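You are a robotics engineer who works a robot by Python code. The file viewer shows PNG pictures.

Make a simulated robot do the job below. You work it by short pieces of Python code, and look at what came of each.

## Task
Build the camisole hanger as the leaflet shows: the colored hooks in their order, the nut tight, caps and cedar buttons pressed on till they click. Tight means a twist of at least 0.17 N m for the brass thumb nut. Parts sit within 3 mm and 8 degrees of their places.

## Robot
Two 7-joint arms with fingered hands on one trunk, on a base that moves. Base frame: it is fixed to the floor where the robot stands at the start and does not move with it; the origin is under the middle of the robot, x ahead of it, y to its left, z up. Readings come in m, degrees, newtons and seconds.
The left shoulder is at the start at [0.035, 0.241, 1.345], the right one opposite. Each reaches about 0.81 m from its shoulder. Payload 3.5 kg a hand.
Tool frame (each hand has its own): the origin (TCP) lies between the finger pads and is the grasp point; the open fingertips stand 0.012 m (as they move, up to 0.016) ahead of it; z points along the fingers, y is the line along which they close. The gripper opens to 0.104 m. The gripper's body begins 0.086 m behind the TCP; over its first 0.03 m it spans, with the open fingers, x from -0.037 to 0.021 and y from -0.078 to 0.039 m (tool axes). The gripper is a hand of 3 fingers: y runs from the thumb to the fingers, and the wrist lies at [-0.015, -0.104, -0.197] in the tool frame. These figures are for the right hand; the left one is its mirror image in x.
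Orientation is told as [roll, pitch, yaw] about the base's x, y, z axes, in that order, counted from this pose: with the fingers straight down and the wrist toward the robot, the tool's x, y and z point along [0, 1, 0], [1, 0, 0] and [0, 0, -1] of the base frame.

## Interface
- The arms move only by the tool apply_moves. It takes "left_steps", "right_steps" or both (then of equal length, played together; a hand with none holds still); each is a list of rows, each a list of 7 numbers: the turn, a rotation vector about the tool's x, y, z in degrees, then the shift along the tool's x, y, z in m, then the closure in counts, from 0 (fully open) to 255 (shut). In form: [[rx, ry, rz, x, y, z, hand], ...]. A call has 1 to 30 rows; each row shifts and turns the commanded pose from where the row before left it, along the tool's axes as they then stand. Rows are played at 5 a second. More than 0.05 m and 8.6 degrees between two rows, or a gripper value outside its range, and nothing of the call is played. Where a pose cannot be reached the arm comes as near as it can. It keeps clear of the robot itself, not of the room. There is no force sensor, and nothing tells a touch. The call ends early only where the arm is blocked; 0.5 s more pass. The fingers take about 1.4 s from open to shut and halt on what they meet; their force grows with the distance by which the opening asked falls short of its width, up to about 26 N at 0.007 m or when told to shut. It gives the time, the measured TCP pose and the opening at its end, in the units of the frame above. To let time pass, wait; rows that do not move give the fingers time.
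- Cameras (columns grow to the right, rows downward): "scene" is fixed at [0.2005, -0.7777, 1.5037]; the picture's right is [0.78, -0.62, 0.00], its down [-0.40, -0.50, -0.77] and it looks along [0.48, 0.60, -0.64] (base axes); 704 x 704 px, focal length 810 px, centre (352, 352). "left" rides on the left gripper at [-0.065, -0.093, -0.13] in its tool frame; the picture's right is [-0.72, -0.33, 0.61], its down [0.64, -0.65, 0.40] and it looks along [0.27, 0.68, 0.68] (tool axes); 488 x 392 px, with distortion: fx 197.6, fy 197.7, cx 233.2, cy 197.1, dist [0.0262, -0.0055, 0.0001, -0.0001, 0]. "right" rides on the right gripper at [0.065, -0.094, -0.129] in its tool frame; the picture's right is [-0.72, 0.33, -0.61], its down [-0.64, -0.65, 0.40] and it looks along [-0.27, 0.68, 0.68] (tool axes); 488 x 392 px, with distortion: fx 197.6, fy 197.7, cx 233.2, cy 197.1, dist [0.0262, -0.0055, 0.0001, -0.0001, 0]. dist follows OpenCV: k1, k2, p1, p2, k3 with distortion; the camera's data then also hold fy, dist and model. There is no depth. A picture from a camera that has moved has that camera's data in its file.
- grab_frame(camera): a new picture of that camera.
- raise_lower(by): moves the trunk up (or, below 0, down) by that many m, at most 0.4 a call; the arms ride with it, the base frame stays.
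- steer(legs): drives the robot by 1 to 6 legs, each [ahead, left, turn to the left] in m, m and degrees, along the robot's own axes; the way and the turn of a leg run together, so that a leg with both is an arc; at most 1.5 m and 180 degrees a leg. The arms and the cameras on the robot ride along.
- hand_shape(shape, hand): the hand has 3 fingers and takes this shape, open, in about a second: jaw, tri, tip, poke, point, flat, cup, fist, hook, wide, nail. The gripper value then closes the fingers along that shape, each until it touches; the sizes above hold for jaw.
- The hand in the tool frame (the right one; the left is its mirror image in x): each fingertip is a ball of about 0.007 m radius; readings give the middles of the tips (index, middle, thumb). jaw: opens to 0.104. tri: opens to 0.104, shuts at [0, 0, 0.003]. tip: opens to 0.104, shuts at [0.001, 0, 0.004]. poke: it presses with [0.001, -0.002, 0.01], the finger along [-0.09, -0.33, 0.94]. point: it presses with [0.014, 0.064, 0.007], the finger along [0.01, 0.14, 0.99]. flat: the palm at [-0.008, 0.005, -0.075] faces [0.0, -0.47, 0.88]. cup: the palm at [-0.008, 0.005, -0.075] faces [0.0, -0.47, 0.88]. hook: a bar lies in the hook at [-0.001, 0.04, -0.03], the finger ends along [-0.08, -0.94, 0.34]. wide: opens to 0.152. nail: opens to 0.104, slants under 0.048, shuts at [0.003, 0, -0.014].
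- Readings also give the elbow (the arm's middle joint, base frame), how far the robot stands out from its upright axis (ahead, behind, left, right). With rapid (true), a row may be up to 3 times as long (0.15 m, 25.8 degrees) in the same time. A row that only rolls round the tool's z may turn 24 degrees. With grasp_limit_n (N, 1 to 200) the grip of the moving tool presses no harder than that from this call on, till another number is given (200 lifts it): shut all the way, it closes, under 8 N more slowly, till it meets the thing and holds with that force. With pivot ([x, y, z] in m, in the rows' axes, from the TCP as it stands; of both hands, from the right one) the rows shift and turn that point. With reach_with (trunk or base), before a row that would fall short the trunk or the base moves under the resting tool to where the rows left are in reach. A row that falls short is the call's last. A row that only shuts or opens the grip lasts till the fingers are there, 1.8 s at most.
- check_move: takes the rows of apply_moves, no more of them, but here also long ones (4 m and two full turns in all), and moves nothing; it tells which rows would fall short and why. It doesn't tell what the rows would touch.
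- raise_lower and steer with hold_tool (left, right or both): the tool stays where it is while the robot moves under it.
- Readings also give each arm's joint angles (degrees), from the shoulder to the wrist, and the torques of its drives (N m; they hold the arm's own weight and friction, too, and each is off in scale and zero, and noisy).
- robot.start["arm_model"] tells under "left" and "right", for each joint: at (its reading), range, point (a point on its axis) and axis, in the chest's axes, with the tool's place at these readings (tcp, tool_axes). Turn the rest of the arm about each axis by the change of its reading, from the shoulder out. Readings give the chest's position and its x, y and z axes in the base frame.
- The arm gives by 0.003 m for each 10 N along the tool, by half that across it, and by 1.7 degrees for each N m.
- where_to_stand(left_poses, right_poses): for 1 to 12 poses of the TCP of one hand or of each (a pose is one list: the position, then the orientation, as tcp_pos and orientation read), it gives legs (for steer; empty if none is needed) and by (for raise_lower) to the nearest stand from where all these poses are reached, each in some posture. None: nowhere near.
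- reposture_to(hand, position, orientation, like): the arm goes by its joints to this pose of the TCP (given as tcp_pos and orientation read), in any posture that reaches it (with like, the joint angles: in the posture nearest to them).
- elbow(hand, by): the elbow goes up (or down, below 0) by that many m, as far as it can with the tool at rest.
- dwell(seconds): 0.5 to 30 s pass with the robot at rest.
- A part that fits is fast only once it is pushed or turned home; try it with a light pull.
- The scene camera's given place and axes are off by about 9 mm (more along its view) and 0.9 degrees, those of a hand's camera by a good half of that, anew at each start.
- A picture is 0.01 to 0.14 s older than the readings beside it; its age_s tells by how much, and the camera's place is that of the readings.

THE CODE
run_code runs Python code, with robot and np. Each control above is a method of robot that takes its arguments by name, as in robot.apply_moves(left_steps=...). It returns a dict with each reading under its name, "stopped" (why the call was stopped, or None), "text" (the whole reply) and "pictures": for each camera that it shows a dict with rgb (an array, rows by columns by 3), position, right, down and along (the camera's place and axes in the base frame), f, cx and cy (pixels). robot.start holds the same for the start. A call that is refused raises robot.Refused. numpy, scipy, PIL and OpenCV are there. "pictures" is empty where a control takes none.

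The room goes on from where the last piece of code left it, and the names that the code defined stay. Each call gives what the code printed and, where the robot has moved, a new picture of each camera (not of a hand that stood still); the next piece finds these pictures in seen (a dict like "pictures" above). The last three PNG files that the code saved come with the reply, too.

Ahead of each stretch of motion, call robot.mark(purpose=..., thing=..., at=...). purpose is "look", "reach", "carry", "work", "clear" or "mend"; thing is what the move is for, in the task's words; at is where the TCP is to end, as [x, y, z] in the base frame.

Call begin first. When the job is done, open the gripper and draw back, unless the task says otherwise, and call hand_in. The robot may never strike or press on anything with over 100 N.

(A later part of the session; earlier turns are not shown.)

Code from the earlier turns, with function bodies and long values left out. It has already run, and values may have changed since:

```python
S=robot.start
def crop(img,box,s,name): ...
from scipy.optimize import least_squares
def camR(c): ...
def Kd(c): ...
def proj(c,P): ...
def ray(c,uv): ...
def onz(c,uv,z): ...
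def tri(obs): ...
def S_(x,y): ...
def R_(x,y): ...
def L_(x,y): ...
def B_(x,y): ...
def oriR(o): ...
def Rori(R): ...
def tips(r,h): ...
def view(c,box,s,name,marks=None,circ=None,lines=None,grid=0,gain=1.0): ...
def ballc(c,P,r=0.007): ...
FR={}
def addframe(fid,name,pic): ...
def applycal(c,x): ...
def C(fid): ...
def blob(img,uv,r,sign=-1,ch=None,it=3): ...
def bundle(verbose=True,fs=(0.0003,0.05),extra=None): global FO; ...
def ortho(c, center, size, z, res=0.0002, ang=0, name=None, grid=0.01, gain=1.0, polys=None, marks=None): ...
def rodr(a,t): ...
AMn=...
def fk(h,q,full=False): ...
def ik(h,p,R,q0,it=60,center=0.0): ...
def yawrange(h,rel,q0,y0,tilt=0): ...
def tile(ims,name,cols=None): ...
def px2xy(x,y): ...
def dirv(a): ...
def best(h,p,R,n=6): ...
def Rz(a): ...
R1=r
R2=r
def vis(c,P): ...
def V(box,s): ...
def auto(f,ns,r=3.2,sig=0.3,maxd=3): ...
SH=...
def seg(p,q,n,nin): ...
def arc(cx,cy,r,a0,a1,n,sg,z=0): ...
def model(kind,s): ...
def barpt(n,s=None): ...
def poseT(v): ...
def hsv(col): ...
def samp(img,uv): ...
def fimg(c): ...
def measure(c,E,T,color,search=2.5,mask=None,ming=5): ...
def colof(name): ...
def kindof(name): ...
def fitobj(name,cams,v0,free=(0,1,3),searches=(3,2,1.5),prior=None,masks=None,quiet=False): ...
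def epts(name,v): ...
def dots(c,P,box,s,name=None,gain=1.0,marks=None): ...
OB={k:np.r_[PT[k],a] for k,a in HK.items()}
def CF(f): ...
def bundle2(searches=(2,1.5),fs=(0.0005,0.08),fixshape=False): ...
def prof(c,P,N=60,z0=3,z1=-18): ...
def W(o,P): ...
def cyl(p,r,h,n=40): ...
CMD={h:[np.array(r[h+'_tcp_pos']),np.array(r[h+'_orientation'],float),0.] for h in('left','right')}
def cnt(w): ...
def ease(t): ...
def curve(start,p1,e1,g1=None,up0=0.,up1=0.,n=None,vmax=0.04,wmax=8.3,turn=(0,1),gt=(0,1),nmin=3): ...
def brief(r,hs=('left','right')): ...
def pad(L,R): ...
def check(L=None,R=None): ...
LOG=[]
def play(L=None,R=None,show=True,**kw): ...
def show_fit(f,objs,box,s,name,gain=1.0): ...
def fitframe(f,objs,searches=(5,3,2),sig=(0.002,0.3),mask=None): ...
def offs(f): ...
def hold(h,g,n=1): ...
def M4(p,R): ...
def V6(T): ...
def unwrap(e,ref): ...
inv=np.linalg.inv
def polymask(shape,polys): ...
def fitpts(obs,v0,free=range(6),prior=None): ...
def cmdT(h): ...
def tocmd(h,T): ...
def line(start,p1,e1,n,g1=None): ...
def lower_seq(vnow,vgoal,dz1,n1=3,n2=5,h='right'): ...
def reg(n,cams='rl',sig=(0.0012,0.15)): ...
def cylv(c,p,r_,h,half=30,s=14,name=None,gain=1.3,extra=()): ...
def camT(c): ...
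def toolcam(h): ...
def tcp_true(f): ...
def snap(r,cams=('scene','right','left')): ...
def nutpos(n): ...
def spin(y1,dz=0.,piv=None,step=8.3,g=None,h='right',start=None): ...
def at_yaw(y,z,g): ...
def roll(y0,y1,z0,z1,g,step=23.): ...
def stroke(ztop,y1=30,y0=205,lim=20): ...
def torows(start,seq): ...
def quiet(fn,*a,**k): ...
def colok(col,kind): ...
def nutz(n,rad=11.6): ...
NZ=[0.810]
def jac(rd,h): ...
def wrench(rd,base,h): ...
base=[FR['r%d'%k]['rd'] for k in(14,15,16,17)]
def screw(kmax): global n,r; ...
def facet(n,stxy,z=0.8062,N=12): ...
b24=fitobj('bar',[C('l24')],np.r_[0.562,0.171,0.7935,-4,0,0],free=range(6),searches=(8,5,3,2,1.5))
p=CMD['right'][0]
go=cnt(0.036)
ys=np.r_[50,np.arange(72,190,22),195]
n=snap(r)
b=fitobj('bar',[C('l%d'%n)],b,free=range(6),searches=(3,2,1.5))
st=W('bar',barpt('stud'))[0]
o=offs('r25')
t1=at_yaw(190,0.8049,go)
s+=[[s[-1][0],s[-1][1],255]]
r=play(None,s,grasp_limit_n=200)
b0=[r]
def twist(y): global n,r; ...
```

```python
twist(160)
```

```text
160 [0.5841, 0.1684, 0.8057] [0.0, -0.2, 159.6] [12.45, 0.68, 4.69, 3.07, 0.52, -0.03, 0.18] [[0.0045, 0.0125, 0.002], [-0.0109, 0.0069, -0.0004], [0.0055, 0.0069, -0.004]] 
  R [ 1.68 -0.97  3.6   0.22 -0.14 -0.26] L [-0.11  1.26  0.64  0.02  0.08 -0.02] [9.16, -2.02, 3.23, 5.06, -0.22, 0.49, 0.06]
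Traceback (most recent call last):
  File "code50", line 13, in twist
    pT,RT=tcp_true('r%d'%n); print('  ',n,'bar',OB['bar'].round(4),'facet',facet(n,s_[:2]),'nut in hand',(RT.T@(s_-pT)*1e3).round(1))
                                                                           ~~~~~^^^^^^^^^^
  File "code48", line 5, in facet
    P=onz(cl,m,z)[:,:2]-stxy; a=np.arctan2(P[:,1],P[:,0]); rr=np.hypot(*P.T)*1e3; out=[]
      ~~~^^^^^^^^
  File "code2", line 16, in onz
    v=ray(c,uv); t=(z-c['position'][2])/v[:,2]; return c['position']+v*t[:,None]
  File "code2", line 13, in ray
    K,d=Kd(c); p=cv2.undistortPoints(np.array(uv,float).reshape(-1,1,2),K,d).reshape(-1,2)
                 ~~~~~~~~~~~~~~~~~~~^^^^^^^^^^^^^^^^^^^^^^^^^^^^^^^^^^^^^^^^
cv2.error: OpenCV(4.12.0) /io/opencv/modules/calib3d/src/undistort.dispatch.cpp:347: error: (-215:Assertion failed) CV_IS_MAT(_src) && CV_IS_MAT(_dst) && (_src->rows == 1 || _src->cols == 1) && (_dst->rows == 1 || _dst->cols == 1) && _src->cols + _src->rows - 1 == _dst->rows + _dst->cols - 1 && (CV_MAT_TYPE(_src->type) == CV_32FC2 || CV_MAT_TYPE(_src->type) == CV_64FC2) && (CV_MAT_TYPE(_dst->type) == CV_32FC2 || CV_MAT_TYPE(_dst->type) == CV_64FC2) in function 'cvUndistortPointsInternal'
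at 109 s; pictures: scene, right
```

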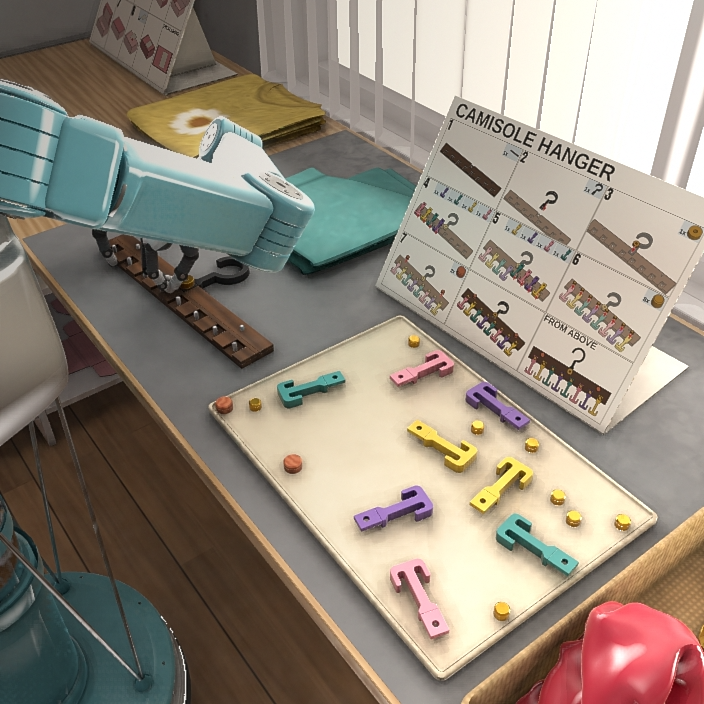

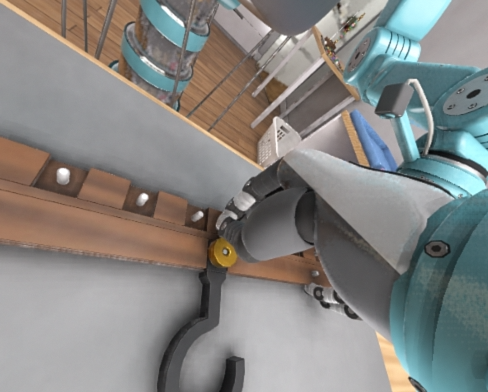

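```python
def grav_reg(rd,h):
    A=np.array(rd['chest axes']).T; g=A.T@[0,0,-9.81]; m=AMn[h]; q=rd[h+'_joint angles']
    R=np.eye(3); t=np.zeros(3); ps=[];axs=[];Rs=[];cs=[]
    mid=[(m['pt'][i]+(m['pt'][i+1] if i<6 else 0.6*m['tcp']+0.4*m['pt'][6]))/2 for i in range(7)]
    for i in range(7):
        ps.append(R@m['pt'][i]+t); axs.append(R@m['ax'][i]); Ri=rodr(m['ax'][i],np.radians(q[i]-m['at'][i])); t=t+R@(m['pt'][i]-Ri@m['pt'][i]); R=R@Ri; Rs.append(R); cs.append(R@mid[i]+t)
    Y=np.zeros((7,28))
    for j in range(7):
        for i in range(j,7):
            Y[j,4*i]=-axs[j]@np.cross(cs[i]-ps[j],g)
            for k in range(3): Y[j,4*i+1+k]=-axs[j]@np.cross(Rs[i][:,k],g)
    return np.c_[Y,np.eye(7)]
SIGT=np.array([.45,.45,.3,.3,.1,.1,.028])
def fitgrav(rds,h,ws=None):
    ws=ws or [1]*len(rds)
    A=np.concatenate([grav_reg(rd,h)/SIGT[:,None]*w for rd,w in zip(rds,ws)]); y=np.concatenate([np.array(rd[h+'_joint torques'])/SIGT*w for rd,w in zip(rds,ws)])
    m0=[.8,.8,.8,.6,.5,.3,.7]; x0=np.r_[np.concatenate([[m,0,0,0] for m in m0]),np.zeros(7)]; sp=np.r_[np.concatenate([[m*.6,.03*m,.03*m,.03*m] for m in m0]),[.5,.5,.4,.4,.1,.1,.1]]
    x=x0+np.linalg.lstsq(np.r_[A,np.diag(1/sp)],np.r_[y-A@x0,np.zeros(35)],rcond=None)[0]; return x
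free=[S,R1,R2]+[FR['r%d'%k]['rd'] for k in(3,4,6,8,10,25)]+[L[2] for L in LOG if L[2]['clock'] in(23.0,) or 99.5<L[2]['clock']<101]
loose=[FR['r%d'%k]['rd'] for k in(5,7,9,11,14,15,16,17,19,20)]
GX=fitgrav(free+loose,'right',[1]*len(free)+[0.6]*len(loose)); print(GX[:28:4].round(2),GX[28:].round(2))
def resid(rd,h='right',X=None): return np.array(rd[h+'_joint torques'])-grav_reg(rd,h)@(GX if X is None else X)
for rd in free: print(rd['clock'],resid(rd).round(2))
def wr(rd,pt=None,sm=0.04):
    J=jac(rd,'right'); R=oriR(rd['right_orientation']); w=1/SIGT
    A=np.r_[J.T*w[:,None],np.diag([1/20]*3+[1/sm,1/sm,1/1.0])]; x=np.linalg.lstsq(A,np.r_[resid(rd)*w,np.zeros(6)],rcond=None)[0]
    return np.r_[R.T@x[:3],x[3:]].round(2),np.sqrt(np.diag(inv(A.T@A))).round(2)
for L in LOG[8:]:
    print(L[0],L[2]['right_orientation'][2],*wr(L[2]),resid(L[2]).round(2))
```

```text
[0.8  0.95 1.4  0.98 0.59 0.32 0.92] [ 0.34 -0.18  0.28  0.23 -0.01  0.07  0.09]
0.0 [ 0.16 -0.01 -0.07  0.04  0.06 -0.02  0.01]
2.1 [-0.31 -0.21 -0.37 -0.32  0.    0.07 -0.03]
4.0 [-0.35 -0.29  0.05  0.15  0.09  0.09 -0.02]
10.1 [-0.46 -0.1   0.43  0.2   0.1   0.09 -0.04]
11.8 [-0.55  0.01 -0.06  0.23  0.04  0.01  0.03]
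18.1 [-0.04  0.55 -0.    0.    0.02  0.1  -0.06]
26.3 [-0.04 -0.46  0.03  0.22 -0.06  0.04  0.02]
32.7 [ 0.1   0.56  0.27  0.3   0.03 -0.01  0.04]
103.1 [ 0.68 -0.07 -0.2   0.19 -0.06 -0.11  0.02]
23.0 [ 0.62  0.01 -0.06 -0.35 -0.06 -0.11  0.03]
100.1 [-0.5   0.53  0.02 -0.04  0.1  -0.07  0.02]
32.7 -160.2 [ 0.09 -0.14 -0.64  0.01  0.   -0.05] [0.49 0.42 0.71 0.04 0.04 0.04] [ 0.1   0.56  0.27  0.3   0.03 -0.01  0.04]
34.2 -160.4 [ 0.57  0.28  1.52 -0.    0.    0.04] [0.48 0.42 0.71 0.04 0.04 0.04] [-0.65  0.1  -0.47 -0.38 -0.15 -0.05 -0.02]
34.9 -160.2 [-0.1  -0.03  4.73  0.    0.    0.03] [0.48 0.42 0.71 0.04 0.04 0.04] [-1.58  0.14 -0.97 -0.75 -0.3   0.35 -0.07]
39.3 34.9 [ 0.74  1.46  4.9   0.    0.   -0.03] [0.58 0.66 0.95 0.04 0.04 0.04] [-1.4   0.51 -0.49 -1.39  0.26 -0.06  0.03]
46.0 30.0 [ 0.07  0.54 -0.45 -0.   -0.   -0.02] [0.58 0.63 0.94 0.04 0.04 0.04] [ 0.76 -0.23  0.05  0.05 -0.13  0.06  0.03]
52.6 30.0 [-0.23 -0.01  0.06 -0.    0.   -0.05] [0.58 0.63 0.94 0.04 0.04 0.04] [ 0.2   0.01  0.04 -0.17 -0.03 -0.09  0.03]
59.3 29.6 [-0.88  0.42  0.38 -0.    0.   -0.06] [0.58 0.63 0.94 0.04 0.04 0.04] [ 0.12  0.32  0.33 -0.43 -0.16 -0.19  0.02]
65.9 29.8 [-0.34  0.39  0.18  0.    0.   -0.02] [0.59 0.63 0.94 0.04 0.04 0.04] [ 0.2   0.25  0.28 -0.19 -0.06 -0.04  0.01]
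72.7 29.6 [-2.15 -0.84 -0.37 -0.01  0.    0.  ] [0.58 0.63 0.94 0.04 0.04 0.04] [ 0.54  0.65  0.11 -0.56 -0.12 -0.52 -0.09]
79.4 30.0 [-0.16  0.87 -0.95 -0.01  0.    0.05] [0.58 0.63 0.95 0.04 0.04 0.04] [ 1.34 -0.41  0.27  0.07 -0.21  0.09 -0.03]
85.7 29.6 [ 0.43  0.44 -0.84 -0.01  0.    0.04] [0.58 0.63 0.95 0.04 0.04 0.04] [ 1.19 -0.66 -0.06  0.19 -0.06  0.14 -0.01]
92.2 30.2 [ 1.22  1.83 -0.64 -0.01  0.   -0.1 ] [0.59 0.63 0.95 0.04 0.04 0.04] [ 1.71 -1.01  0.31  0.18 -0.18  0.35  0.15]
95.8 74.7 [0.68 1.27 2.05 0.01 0.   0.03] [0.44 0.79 0.97 0.04 0.04 0.04] [-1.16  0.04 -0.42 -0.17  0.13  0.15 -0.  ]
96.8 59.9 [ 0.14  2.61  1.94 -0.    0.   -0.12] [0.49 0.78 0.99 0.04 0.04 0.04] [ 0.07 -0.57  0.21 -0.49 -0.16  0.21  0.11]
97.9 45.0 [ 4.17  2.54  3.89 -0.    0.01 -0.12] [0.54 0.71 0.97 0.04 0.04 0.04] [-0.52 -1.75 -1.18 -0.31  0.62  0.59  0.24]
98.9 29.9 [ 3.33 -0.42  1.58 -0.    0.    0.02] [0.59 0.62 0.94 0.04 0.04 0.04] [-0.14 -1.44 -1.31  0.16  0.68  0.41  0.08]
100.1 39.7 [-0.11 -0.52  0.21  0.01  0.   -0.03] [0.55 0.67 0.93 0.04 0.04 0.04] [-0.5   0.53  0.02 -0.04  0.1  -0.07  0.02]
103.1 -165.1 [ 0.39 -0.23 -0.84 -0.01 -0.01  0.01] [0.49 0.42 0.7  0.04 0.04 0.04] [ 0.68 -0.07 -0.2   0.19 -0.06 -0.11  0.02]
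106.3 -170.4 [0.14 2.62 3.72 0.   0.01 0.02] [0.48 0.41 0.71 0.04 0.04 0.04] [-2.42 -0.51 -1.02 -0.41  0.16 -0.05 -0.02]
107.1 179.9 [-2.27  1.04  0.3   0.01  0.   -0.12] [0.47 0.41 0.7  0.04 0.04 0.04] [-0.41 -0.72  0.59  0.51  0.39  0.51  0.02]
108.0 170.2 [-3.81  0.22  0.18  0.    0.   -0.16] [0.47 0.42 0.7  0.04 0.04 0.04] [ 0.9  -1.42  0.86 -0.02  0.24  0.91 -0.01]
109.0 159.6 [ 0.41 -0.09  0.16  0.01 -0.   -0.05] [0.45 0.44 0.7  0.04 0.04 0.04] [-0.4   0.67 -0.03  0.13 -0.02 -0.02  0.05]
at 109 s; pictures: none, as the robot has not moved
```

```python
robot.mark(purpose='mend',thing='brass thumb nut',at=[0.59,0.170,0.822])
p=CMD['right'][0]
s=line(CMD['right'],p+[0.002,0,0.018],[0,-1,166],2); s+=line(s[-1],p+[0.008,0,0.020],[0,-4,184],3,g1=cnt(0.036))
r=play(None,s); n=snap(r); print(n)
def findbar(n,cam='l',yaws=np.arange(-8,8.1,1.0)):
    c=C(cam+str(n)); E=model('bar',SH); best=None; b0=OB['bar']; g=W('bar',(0,144,0))[0]
    for y in yaws:
        v=np.r_[(g-Rz(y)@[0,0.144,0])[:2],b0[2],y]; i,m,nn=measure(c,E,poseT(v),'bar',1.5); 
        if best is None or len(i)>best[0]: best=(len(i),v)
    b=quiet(fitobj,'bar',[c],np.r_[best[1],0,0],free=(0,1,3),searches=(4,3,2)); b=fitobj('bar',[c],b,free=range(6),searches=(2,1.5))
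    OB['bar']=np.r_[b[:2],SH['zb']*1e-3,b[3]]; return b
findbar(n); reg(n); st=W('bar',barpt('stud'))[0]; print(st,offs('r%d'%n),facet(n,st[:2]),r['left_fingertips'])
dots(CF('l%d'%n),epts('bar',OB['bar']),(170,20,488,330),4,'a.png'); dots(CF('r%d'%n),epts('bar',OB['bar']),(0,0,400,392),3.5,'b.png')
```

```text
t 110.6 stopped None chest [0.2007, 0.0682, 1.2213]
right [0.5914, 0.1674, 0.8275] [0.0, -4.0, -175.9] w 0.0311 err mm [0.4 1.1 2.6] [-0.  -0.   0.1] 
  q [64.9, 13.7, -70.2, 56.5, 95.0, -100.5, -115.6] elbow [0.5802, -0.0533, 1.0699] 
  tips [[0.006, 0.0246, 0.0034], [-0.0109, 0.0235, 0.0046], [-0.0002, -0.0245, 0.0035]] 
  tq [14.73, -0.55, 3.81, 2.73, 0.42, -0.31, 0.15]
29
bar fit [0.5743 0.1701 0.7942] [0.6  0.03 0.03] n [85] mad px 0.05 sd [0.08 0.05 0.1  0.07 0.09 0.13]
r29 frame corr cam [-0.28 -1.93  0.55 -0.22 -0.21 -0.09] world mm [-1.43 -1.39  0.34] n 167 mad 0.18
l29 frame corr cam [ 0.43  0.3   0.44  0.   -0.01 -0.01] world mm [-0.03  0.   -0.68] n 85 mad 0.05
[0.58952619 0.17026809 0.80311508] (array([-4.42904224e-04, -4.77298715e-05,  1.72271834e-03]), array([-0.08282527,  0.32731223,  0.12448671])) [(12, np.float64(0.135), np.float64(22.4))] [[-0.0048, 0.0316, 0.0038], [0.0109, 0.0319, 0.0042], [0.0002, -0.0318, 0.0031]]
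at 111 s; pictures: scene, right, a.png, b.png
```

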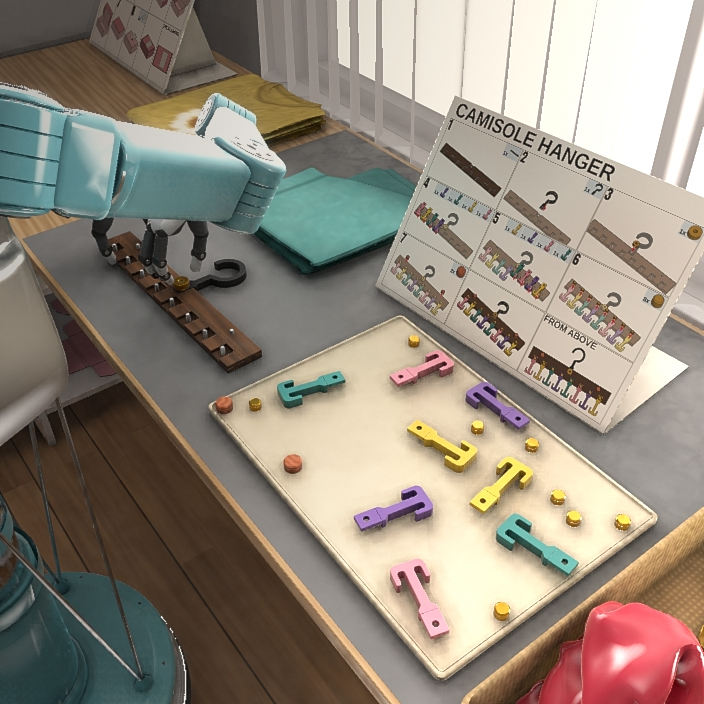

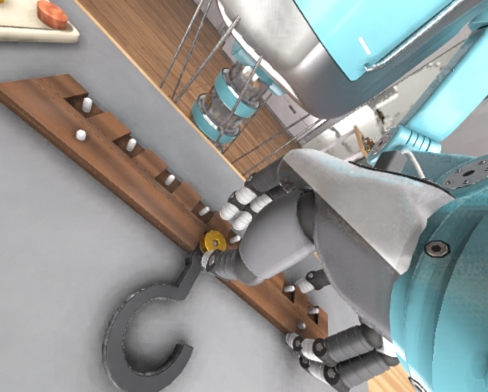

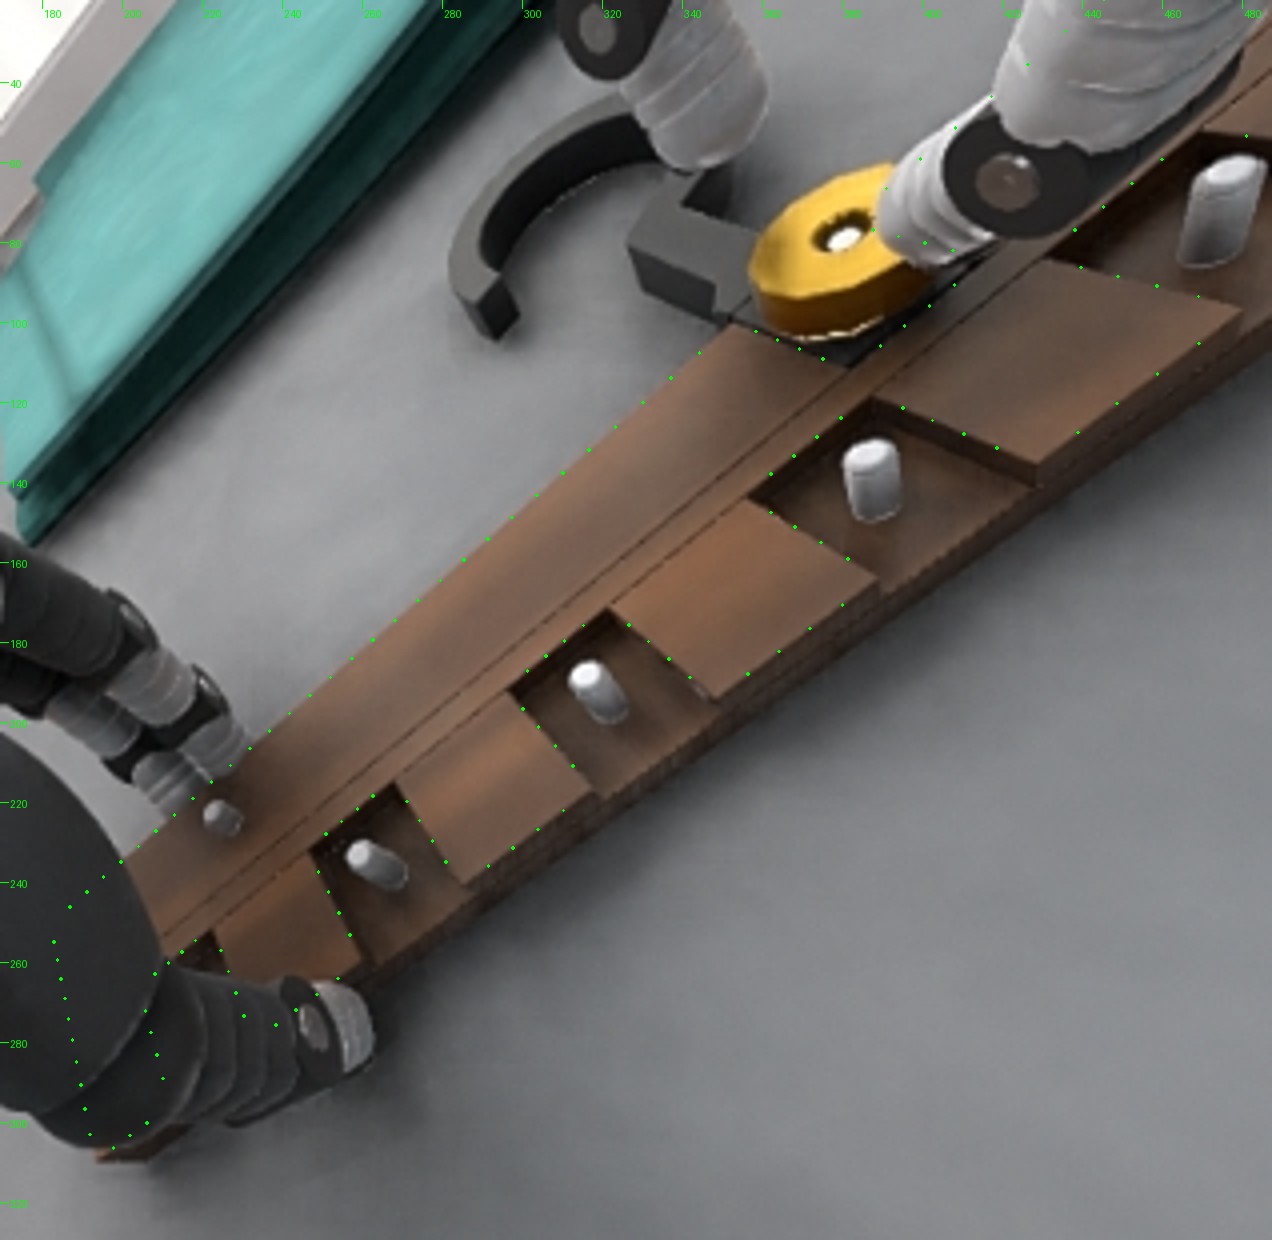

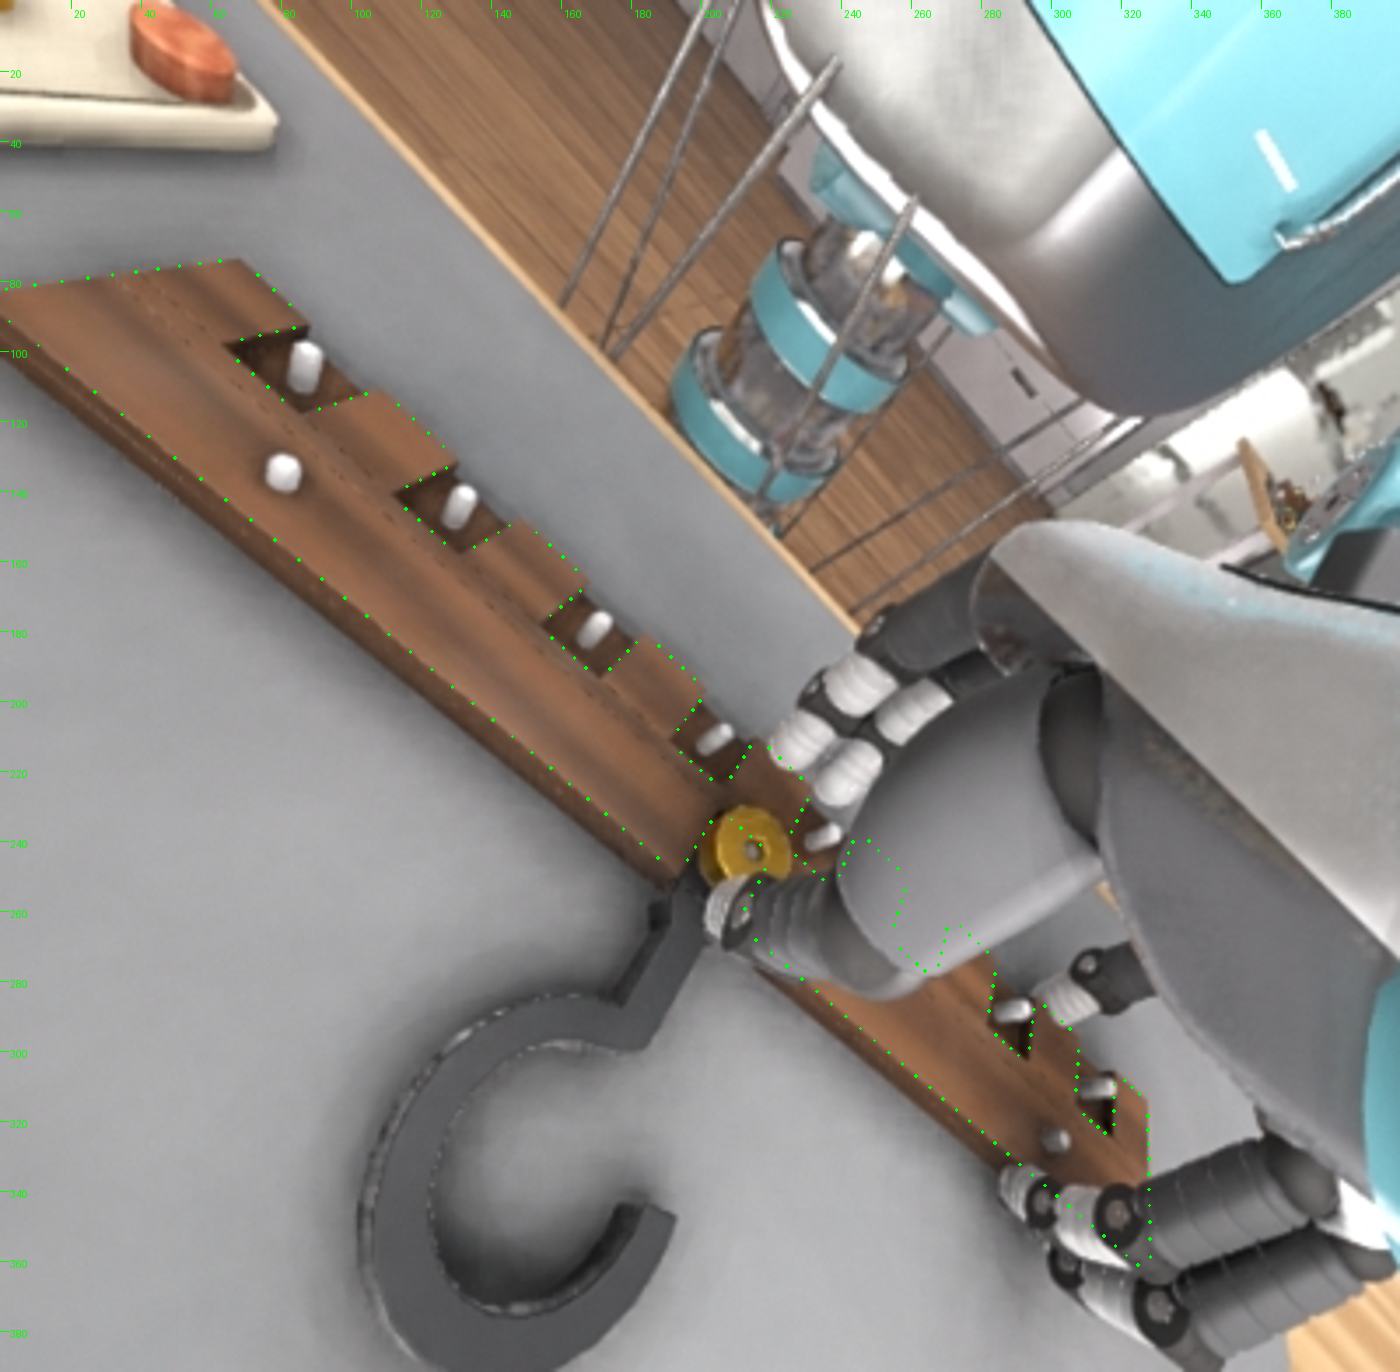

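```python
AX=st[:2]-np.array([-0.0002,0.0008]); PIV=np.array([-0.0028,-0.0003,0])
def at_yaw2(y,z,g,sx=0.):
    e=np.array([0,-4.,float(y)]); return [np.r_[AX,z]-oriR([0,0,y])@(PIV+[sx,0,0]),e,g]
t1=at_yaw2(182,0.8035,cnt(0.036))
robot.mark(purpose='work',thing='brass thumb nut',at=t1[0].round(4).tolist())
r=play(None,line(CMD['right'],t1[0],t1[1],4)); n=snap(r); reg(n); pT,RT=tcp_true('r%d'%n); print(n,pT,RT.T@(np.r_[st[:2],0.8062]-pT),wr(r)[0]); print(pT+np.array(r['right_fingertips'])@RT.T)
view(CF('l%d'%n),(320,30,450,140),8,'a.png',circ=ballc(CF('l%d'%n),pT+np.array(r['right_fingertips'])@RT.T))
```

```text
t 111.9 stopped None chest [0.1988, 0.0681, 1.2206]
right [0.5912, 0.1686, 0.8082] [0.0, -3.6, -178.3] w 0.0353 err mm [1.7 1.9 4.7] [ 0.  -0.4 -0.3] 
  q [63.3, 12.9, -70.1, 53.9, 93.7, -98.0, -116.3] elbow [0.5784, -0.0496, 1.0597] 
  tips [[0.0056, 0.024, 0.004], [-0.0113, 0.0249, 0.0043], [-0.0002, -0.0245, 0.0035]] 
  tq [10.59, -0.42, 1.99, 1.93, -0.08, 0.26, 0.04]
r30 frame corr cam [ 0.   -1.51  0.14 -0.25 -0.2  -0.08] world mm [-1.02 -0.96  0.58] n 149 mad 0.17
l30 frame corr cam [ 0.33  0.08  0.55 -0.02  0.01 -0.01] world mm [ 0.22 -0.04 -0.61] n 80 mad 0.06
30 [0.59022571 0.16755219 0.80788734] [-0.00273518  0.00051905  0.00172102] [-0.43  0.55  8.46  0.   -0.    0.01]
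[[0.56621921 0.16121705 0.80525788]
 [0.56478767 0.1780813  0.80501785]
 [0.61446912 0.16849571 0.80299786]]
at 112 s; pictures: scene, right, a.png
```

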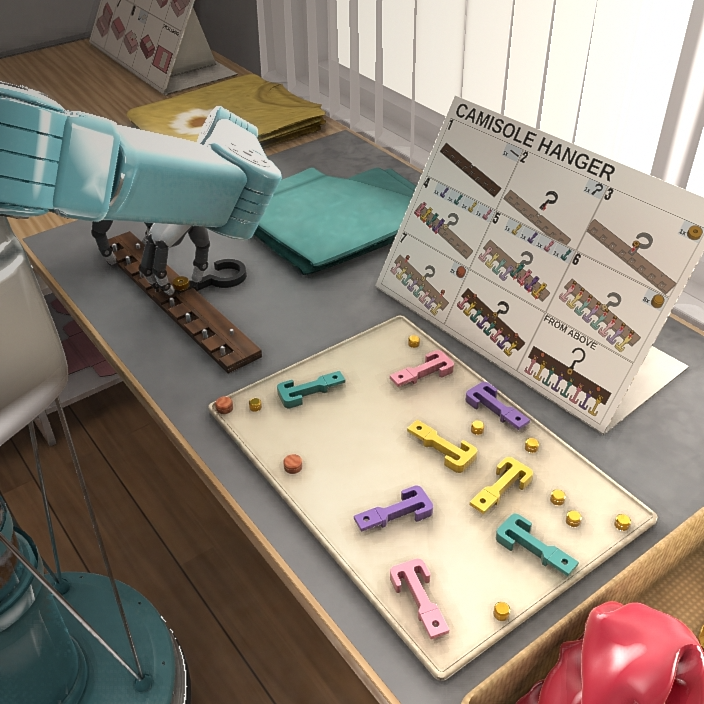

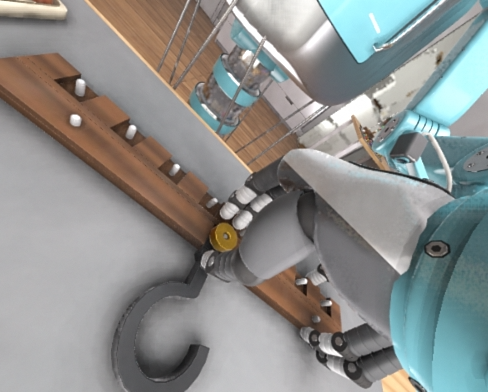

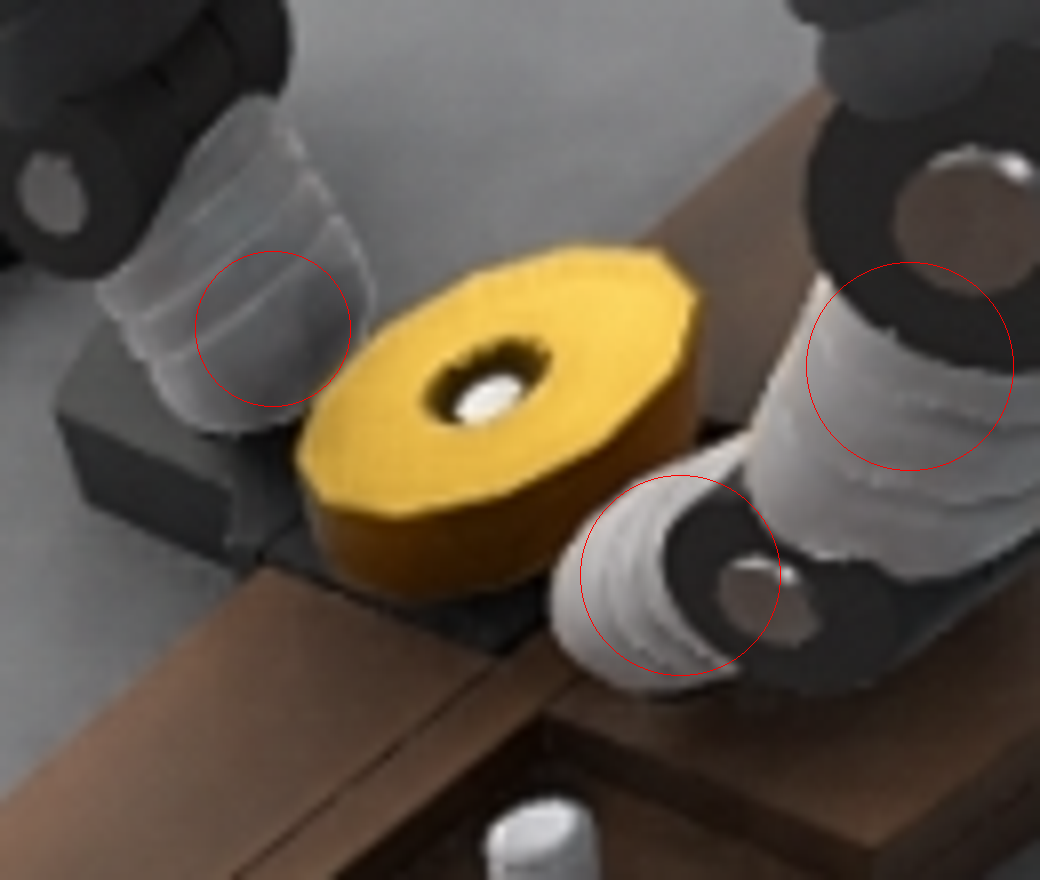

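```python
AX=st[:2]-np.array([0.0003,0.0008]); PIV=np.array([-0.0028,-0.0005,0])
def at_yaw2(y,z,g,sx=0.):
    e=np.array([0,0.,float(y)]); return [np.r_[AX,z]-oriR([0,0,y])@(PIV+[sx,0,0]),e,g]
t1=at_yaw2(176,0.8052,cnt(0.036)); s=line(CMD['right'],t1[0],t1[1],2); s+=[[t1[0],t1[1],255]]
r=play(None,s,grasp_limit_n=200); print(wr(r)[0])
def twist(y,sx,k=2):
    global r,n
    t1=at_yaw2(y,0.8052,255,sx); r=play(None,line(CMD['right'],t1[0],t1[1],k),show=False)
    print(y,sx,r['right_tcp_pos'],r['right_orientation'],r['right_fingertips'],'\n  R',wr(r)[0],resid(r).round(2),'L',wrench(r,base,'left').round(2),r['left_fingertips'])
    n=snap(r); quiet(findbar,n); quiet(reg,n); s_=W('bar',barpt('stud'))[0]
    pT,RT=tcp_true('r%d'%n); print('  ',n,'bar',OB['bar'].round(4),'facet',facet(n,s_[:2]),'nut in hand',(RT.T@(np.r_[s_[:2],0.8062]-pT)*1e3).round(1))
    p=np.r_[s_[:2],0.8062]; quiet(cylv,CF('r%d'%n),p,0.012,0.010,35,10,'a.png'); quiet(cylv,CF('l%d'%n),p,0.012,0.010,45,10,'b.png')
twist(168,0.0035)
```

```text
t 114.0 stopped None chest [0.1992, 0.0682, 1.2208]
right [0.5882, 0.1669, 0.8063] [0.0, -0.2, 175.7] w 0.0183 err mm [-0.3  0.2  1.1] [ 0.   0.2 -0.3] 
  q [62.2, 17.2, -71.0, 62.9, 93.2, -92.2, -107.3] elbow [0.5799, -0.0735, 1.0582] 
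  tips [[0.0064, 0.014, 0.0049], [-0.0105, 0.0145, 0.0041], [-0.0005, -0.0176, 0.0031]] 
  tq [12.63, 0.14, 4.08, 2.55, 0.23, 0.02, 0.07]
[-0.29 -0.39  2.29  0.01  0.    0.02]
168 0.0035 [0.5894, 0.169, 0.8062] [0.3, -0.1, 168.1] [[0.0064, 0.014, 0.0049], [-0.0105, 0.0145, 0.0041], [-0.0004, -0.0169, 0.0031]] 
  R [-4.99 -1.18  1.95  0.01  0.   -0.1 ] [ 0.63 -0.57  1.02  0.05 -0.21  1.25 -0.13] L [-2.02 -2.84  1.36 -0.02  0.01 -0.24] [[-0.0061, 0.0317, 0.0038], [0.0098, 0.0326, 0.0046], [0.0005, -0.032, 0.0037]]
   31 bar [0.5743 0.172  0.7935 0.3608] facet [(12, np.float64(0.113), np.float64(20.2))] nut in hand [-3.1 -0.6 -0.1]
at 115 s; pictures: scene, right, a.png, b.png
```

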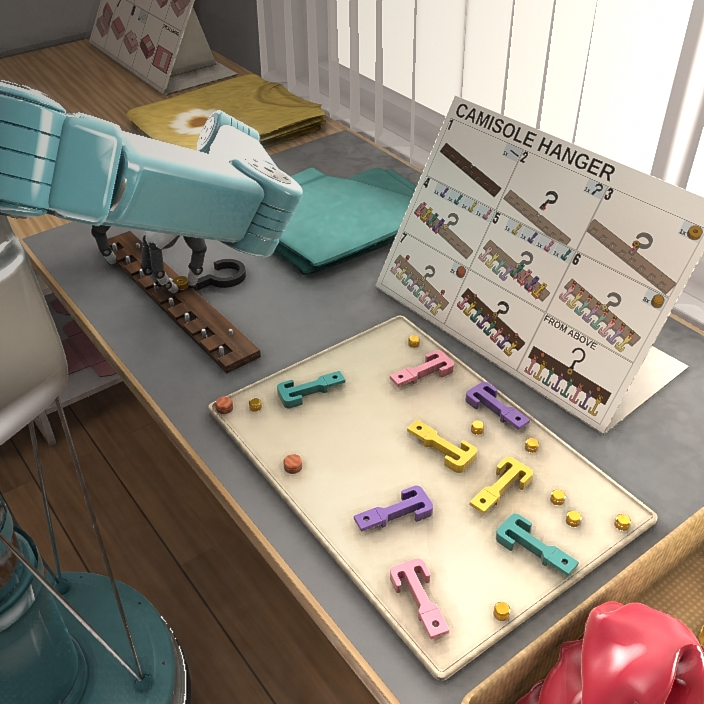

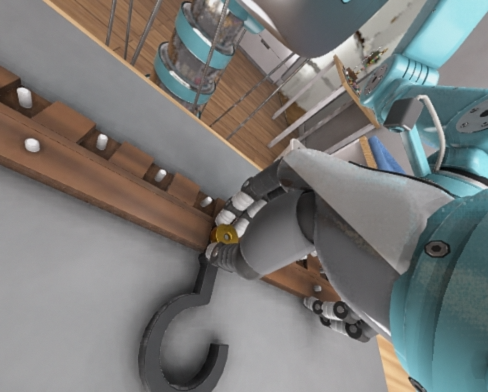

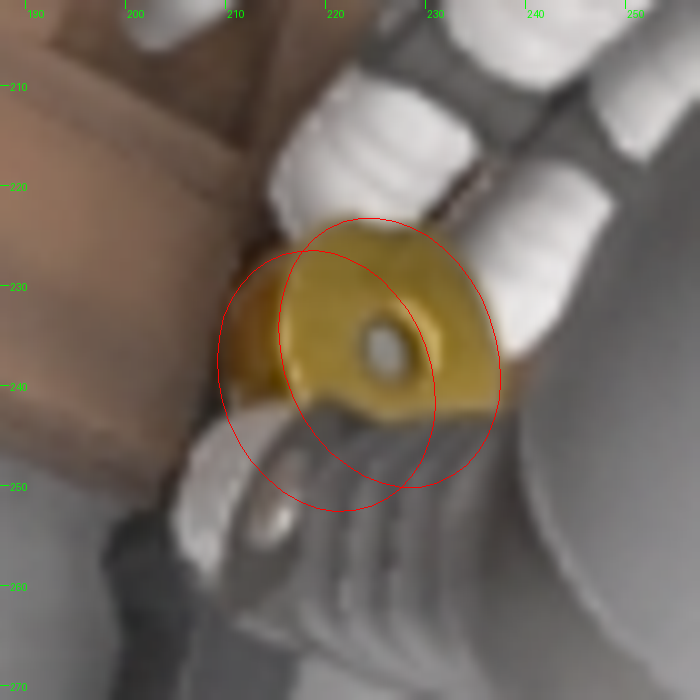

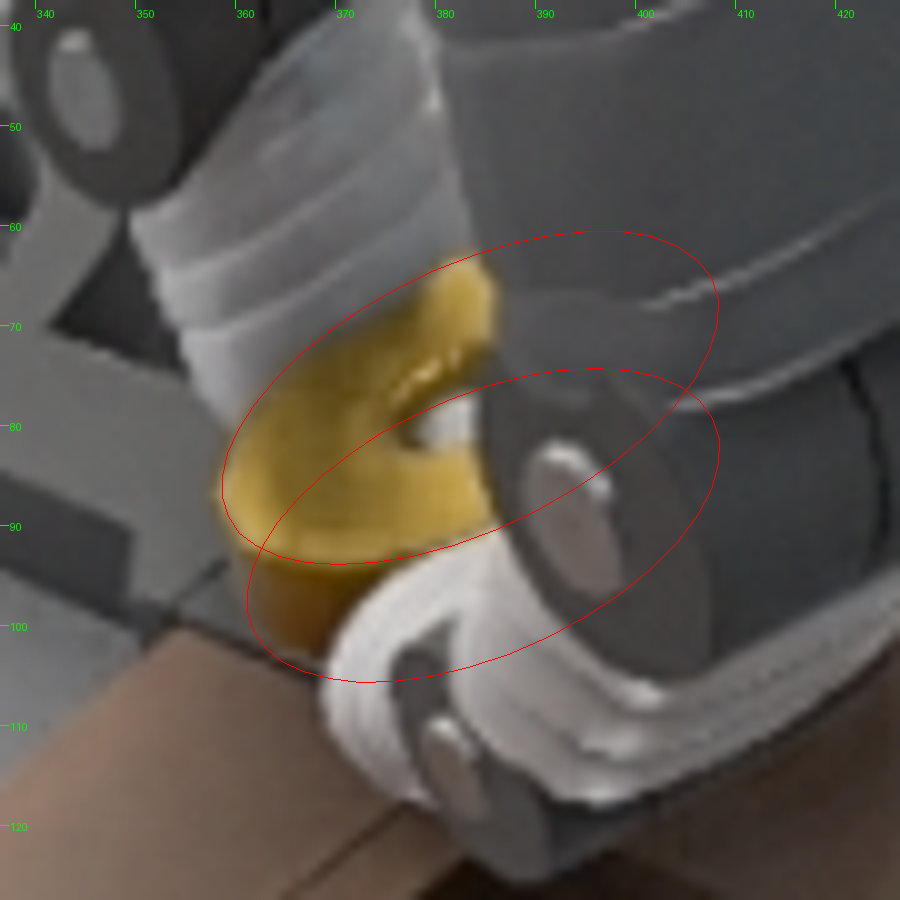

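```python
twist(160,0.0070)
```

```text
160 0.007 [0.5907, 0.1751, 0.8058] [0.4, -0.1, 159.9] [[0.0101, 0.0118, 0.004], [-0.0105, 0.0145, 0.0041], [-0.0004, -0.0159, 0.0017]] 
  R [-6.92 -1.22  2.39  0.01  0.   -0.12] [ 1.14 -0.29  1.36  0.05 -0.37  1.69 -0.19] L [-2.92 -5.37  1.26  0.12 -0.03 -0.11] [[-0.0061, 0.0317, 0.0038], [0.0112, 0.0329, 0.0037], [0.0005, -0.0316, 0.0027]]
   32 bar [0.5758 0.1746 0.7935 0.4139] facet [(12, np.float64(0.13), np.float64(25.4))] nut in hand [-2.1 -0.  -0.4]
at 116 s; pictures: scene, right, a.png, b.png
```

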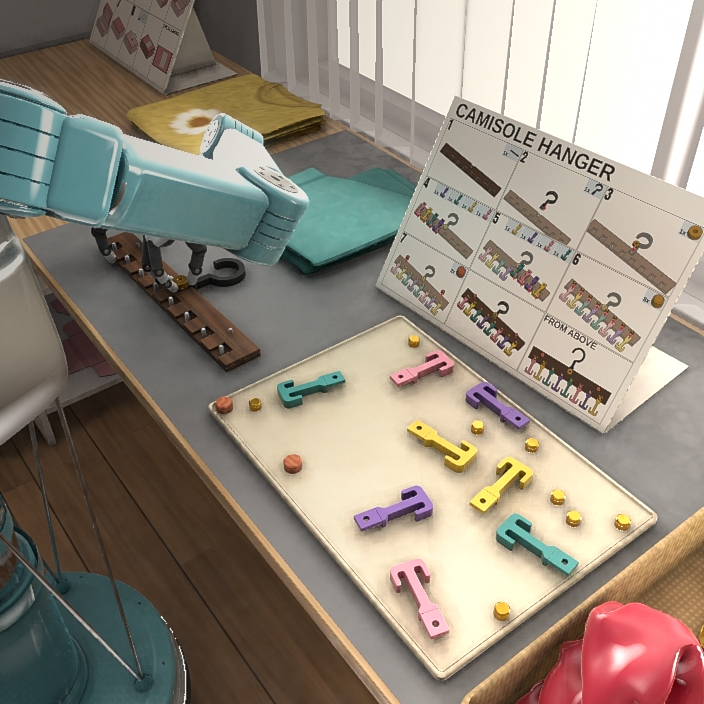

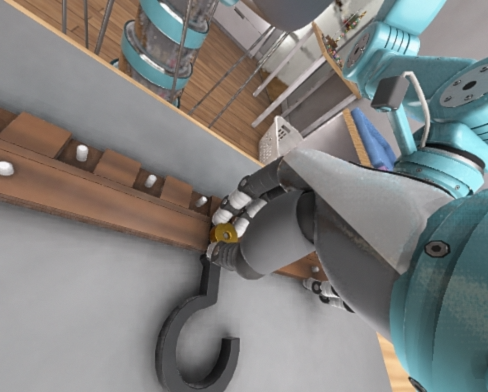

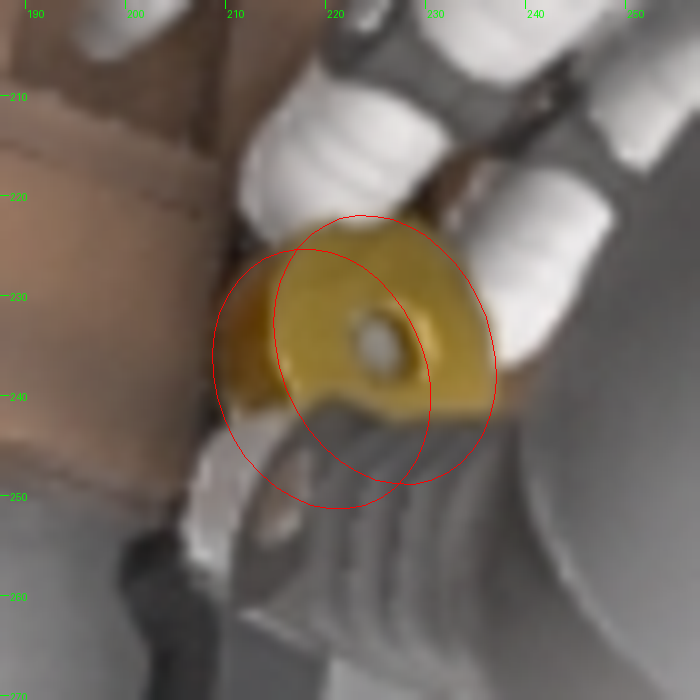

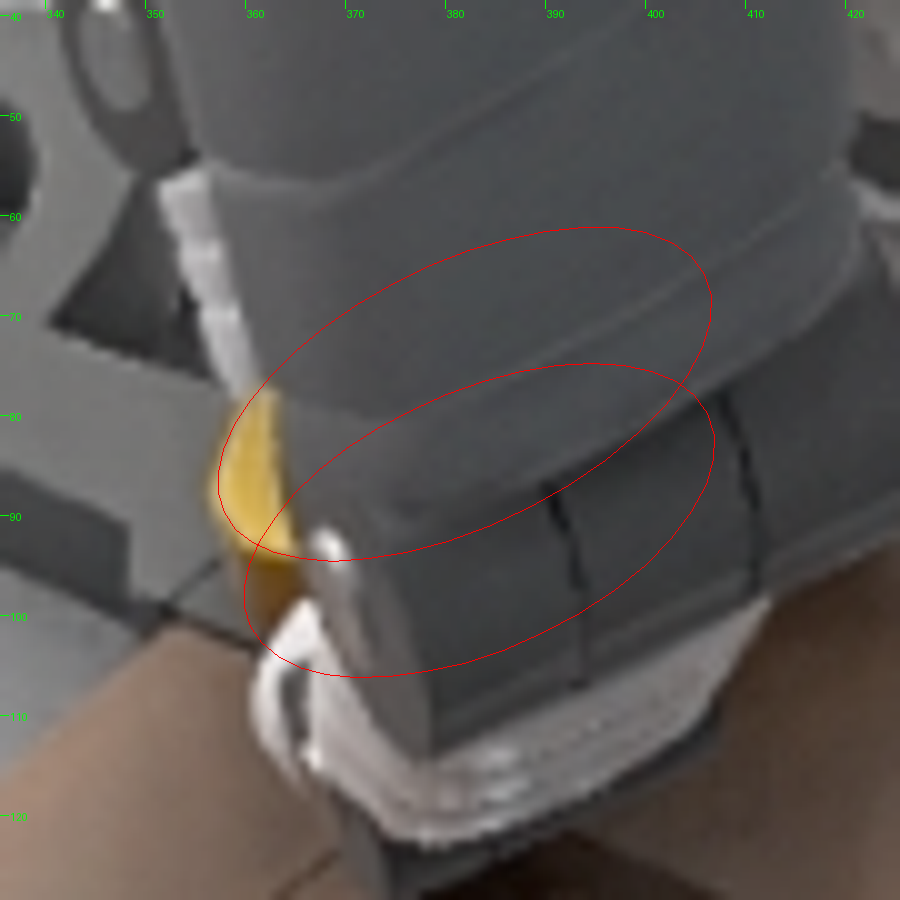

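```python
def twist2(y,shift,k=2):
    global r,n
    t1=at_yaw2(y,0.8050,255,0); t1[0]=t1[0]+np.r_[shift,0]; r=play(None,line(CMD['right'],t1[0],t1[1],k),show=False)
    print(y,r['right_tcp_pos'],r['right_orientation'],r['right_fingertips'],'\n  R',wr(r)[0],resid(r).round(2),'L',wrench(r,base,'left').round(2),r['left_fingertips'])
    n=snap(r); quiet(findbar,n); quiet(reg,n); s_=W('bar',barpt('stud'))[0]
    pT,RT=tcp_true('r%d'%n); print('  ',n,'bar',OB['bar'].round(4),'nut in hand',(RT.T@(np.r_[s_[:2],0.8062]-pT)*1e3).round(1))
    p=np.r_[s_[:2],0.8062]; quiet(cylv,CF('r%d'%n),p,0.012,0.010,35,10,'a.png')
twist2(148,[0.0020,0.0066])
```

```text
148 [0.589, 0.1711, 0.806] [0.5, 0.1, 148.4] [[0.0084, 0.0109, 0.0036], [-0.0101, 0.0155, 0.0037], [-0.004, -0.0168, 0.0023]] 
  R [-8.52  0.54  3.66  0.01 -0.   -0.32] [ 1.16 -0.75  1.51 -0.32 -0.55  2.1  -0.08] L [-3.08 -5.51  1.39  0.01  0.02 -0.27] [[-0.0061, 0.0317, 0.0038], [0.0112, 0.0329, 0.0037], [0.0005, -0.0316, 0.0027]]
   33 bar [0.5759 0.1753 0.7935 0.4329] nut in hand [-3.7 -0.2 -0.7]
at 116 s; pictures: scene, right, a.png
```

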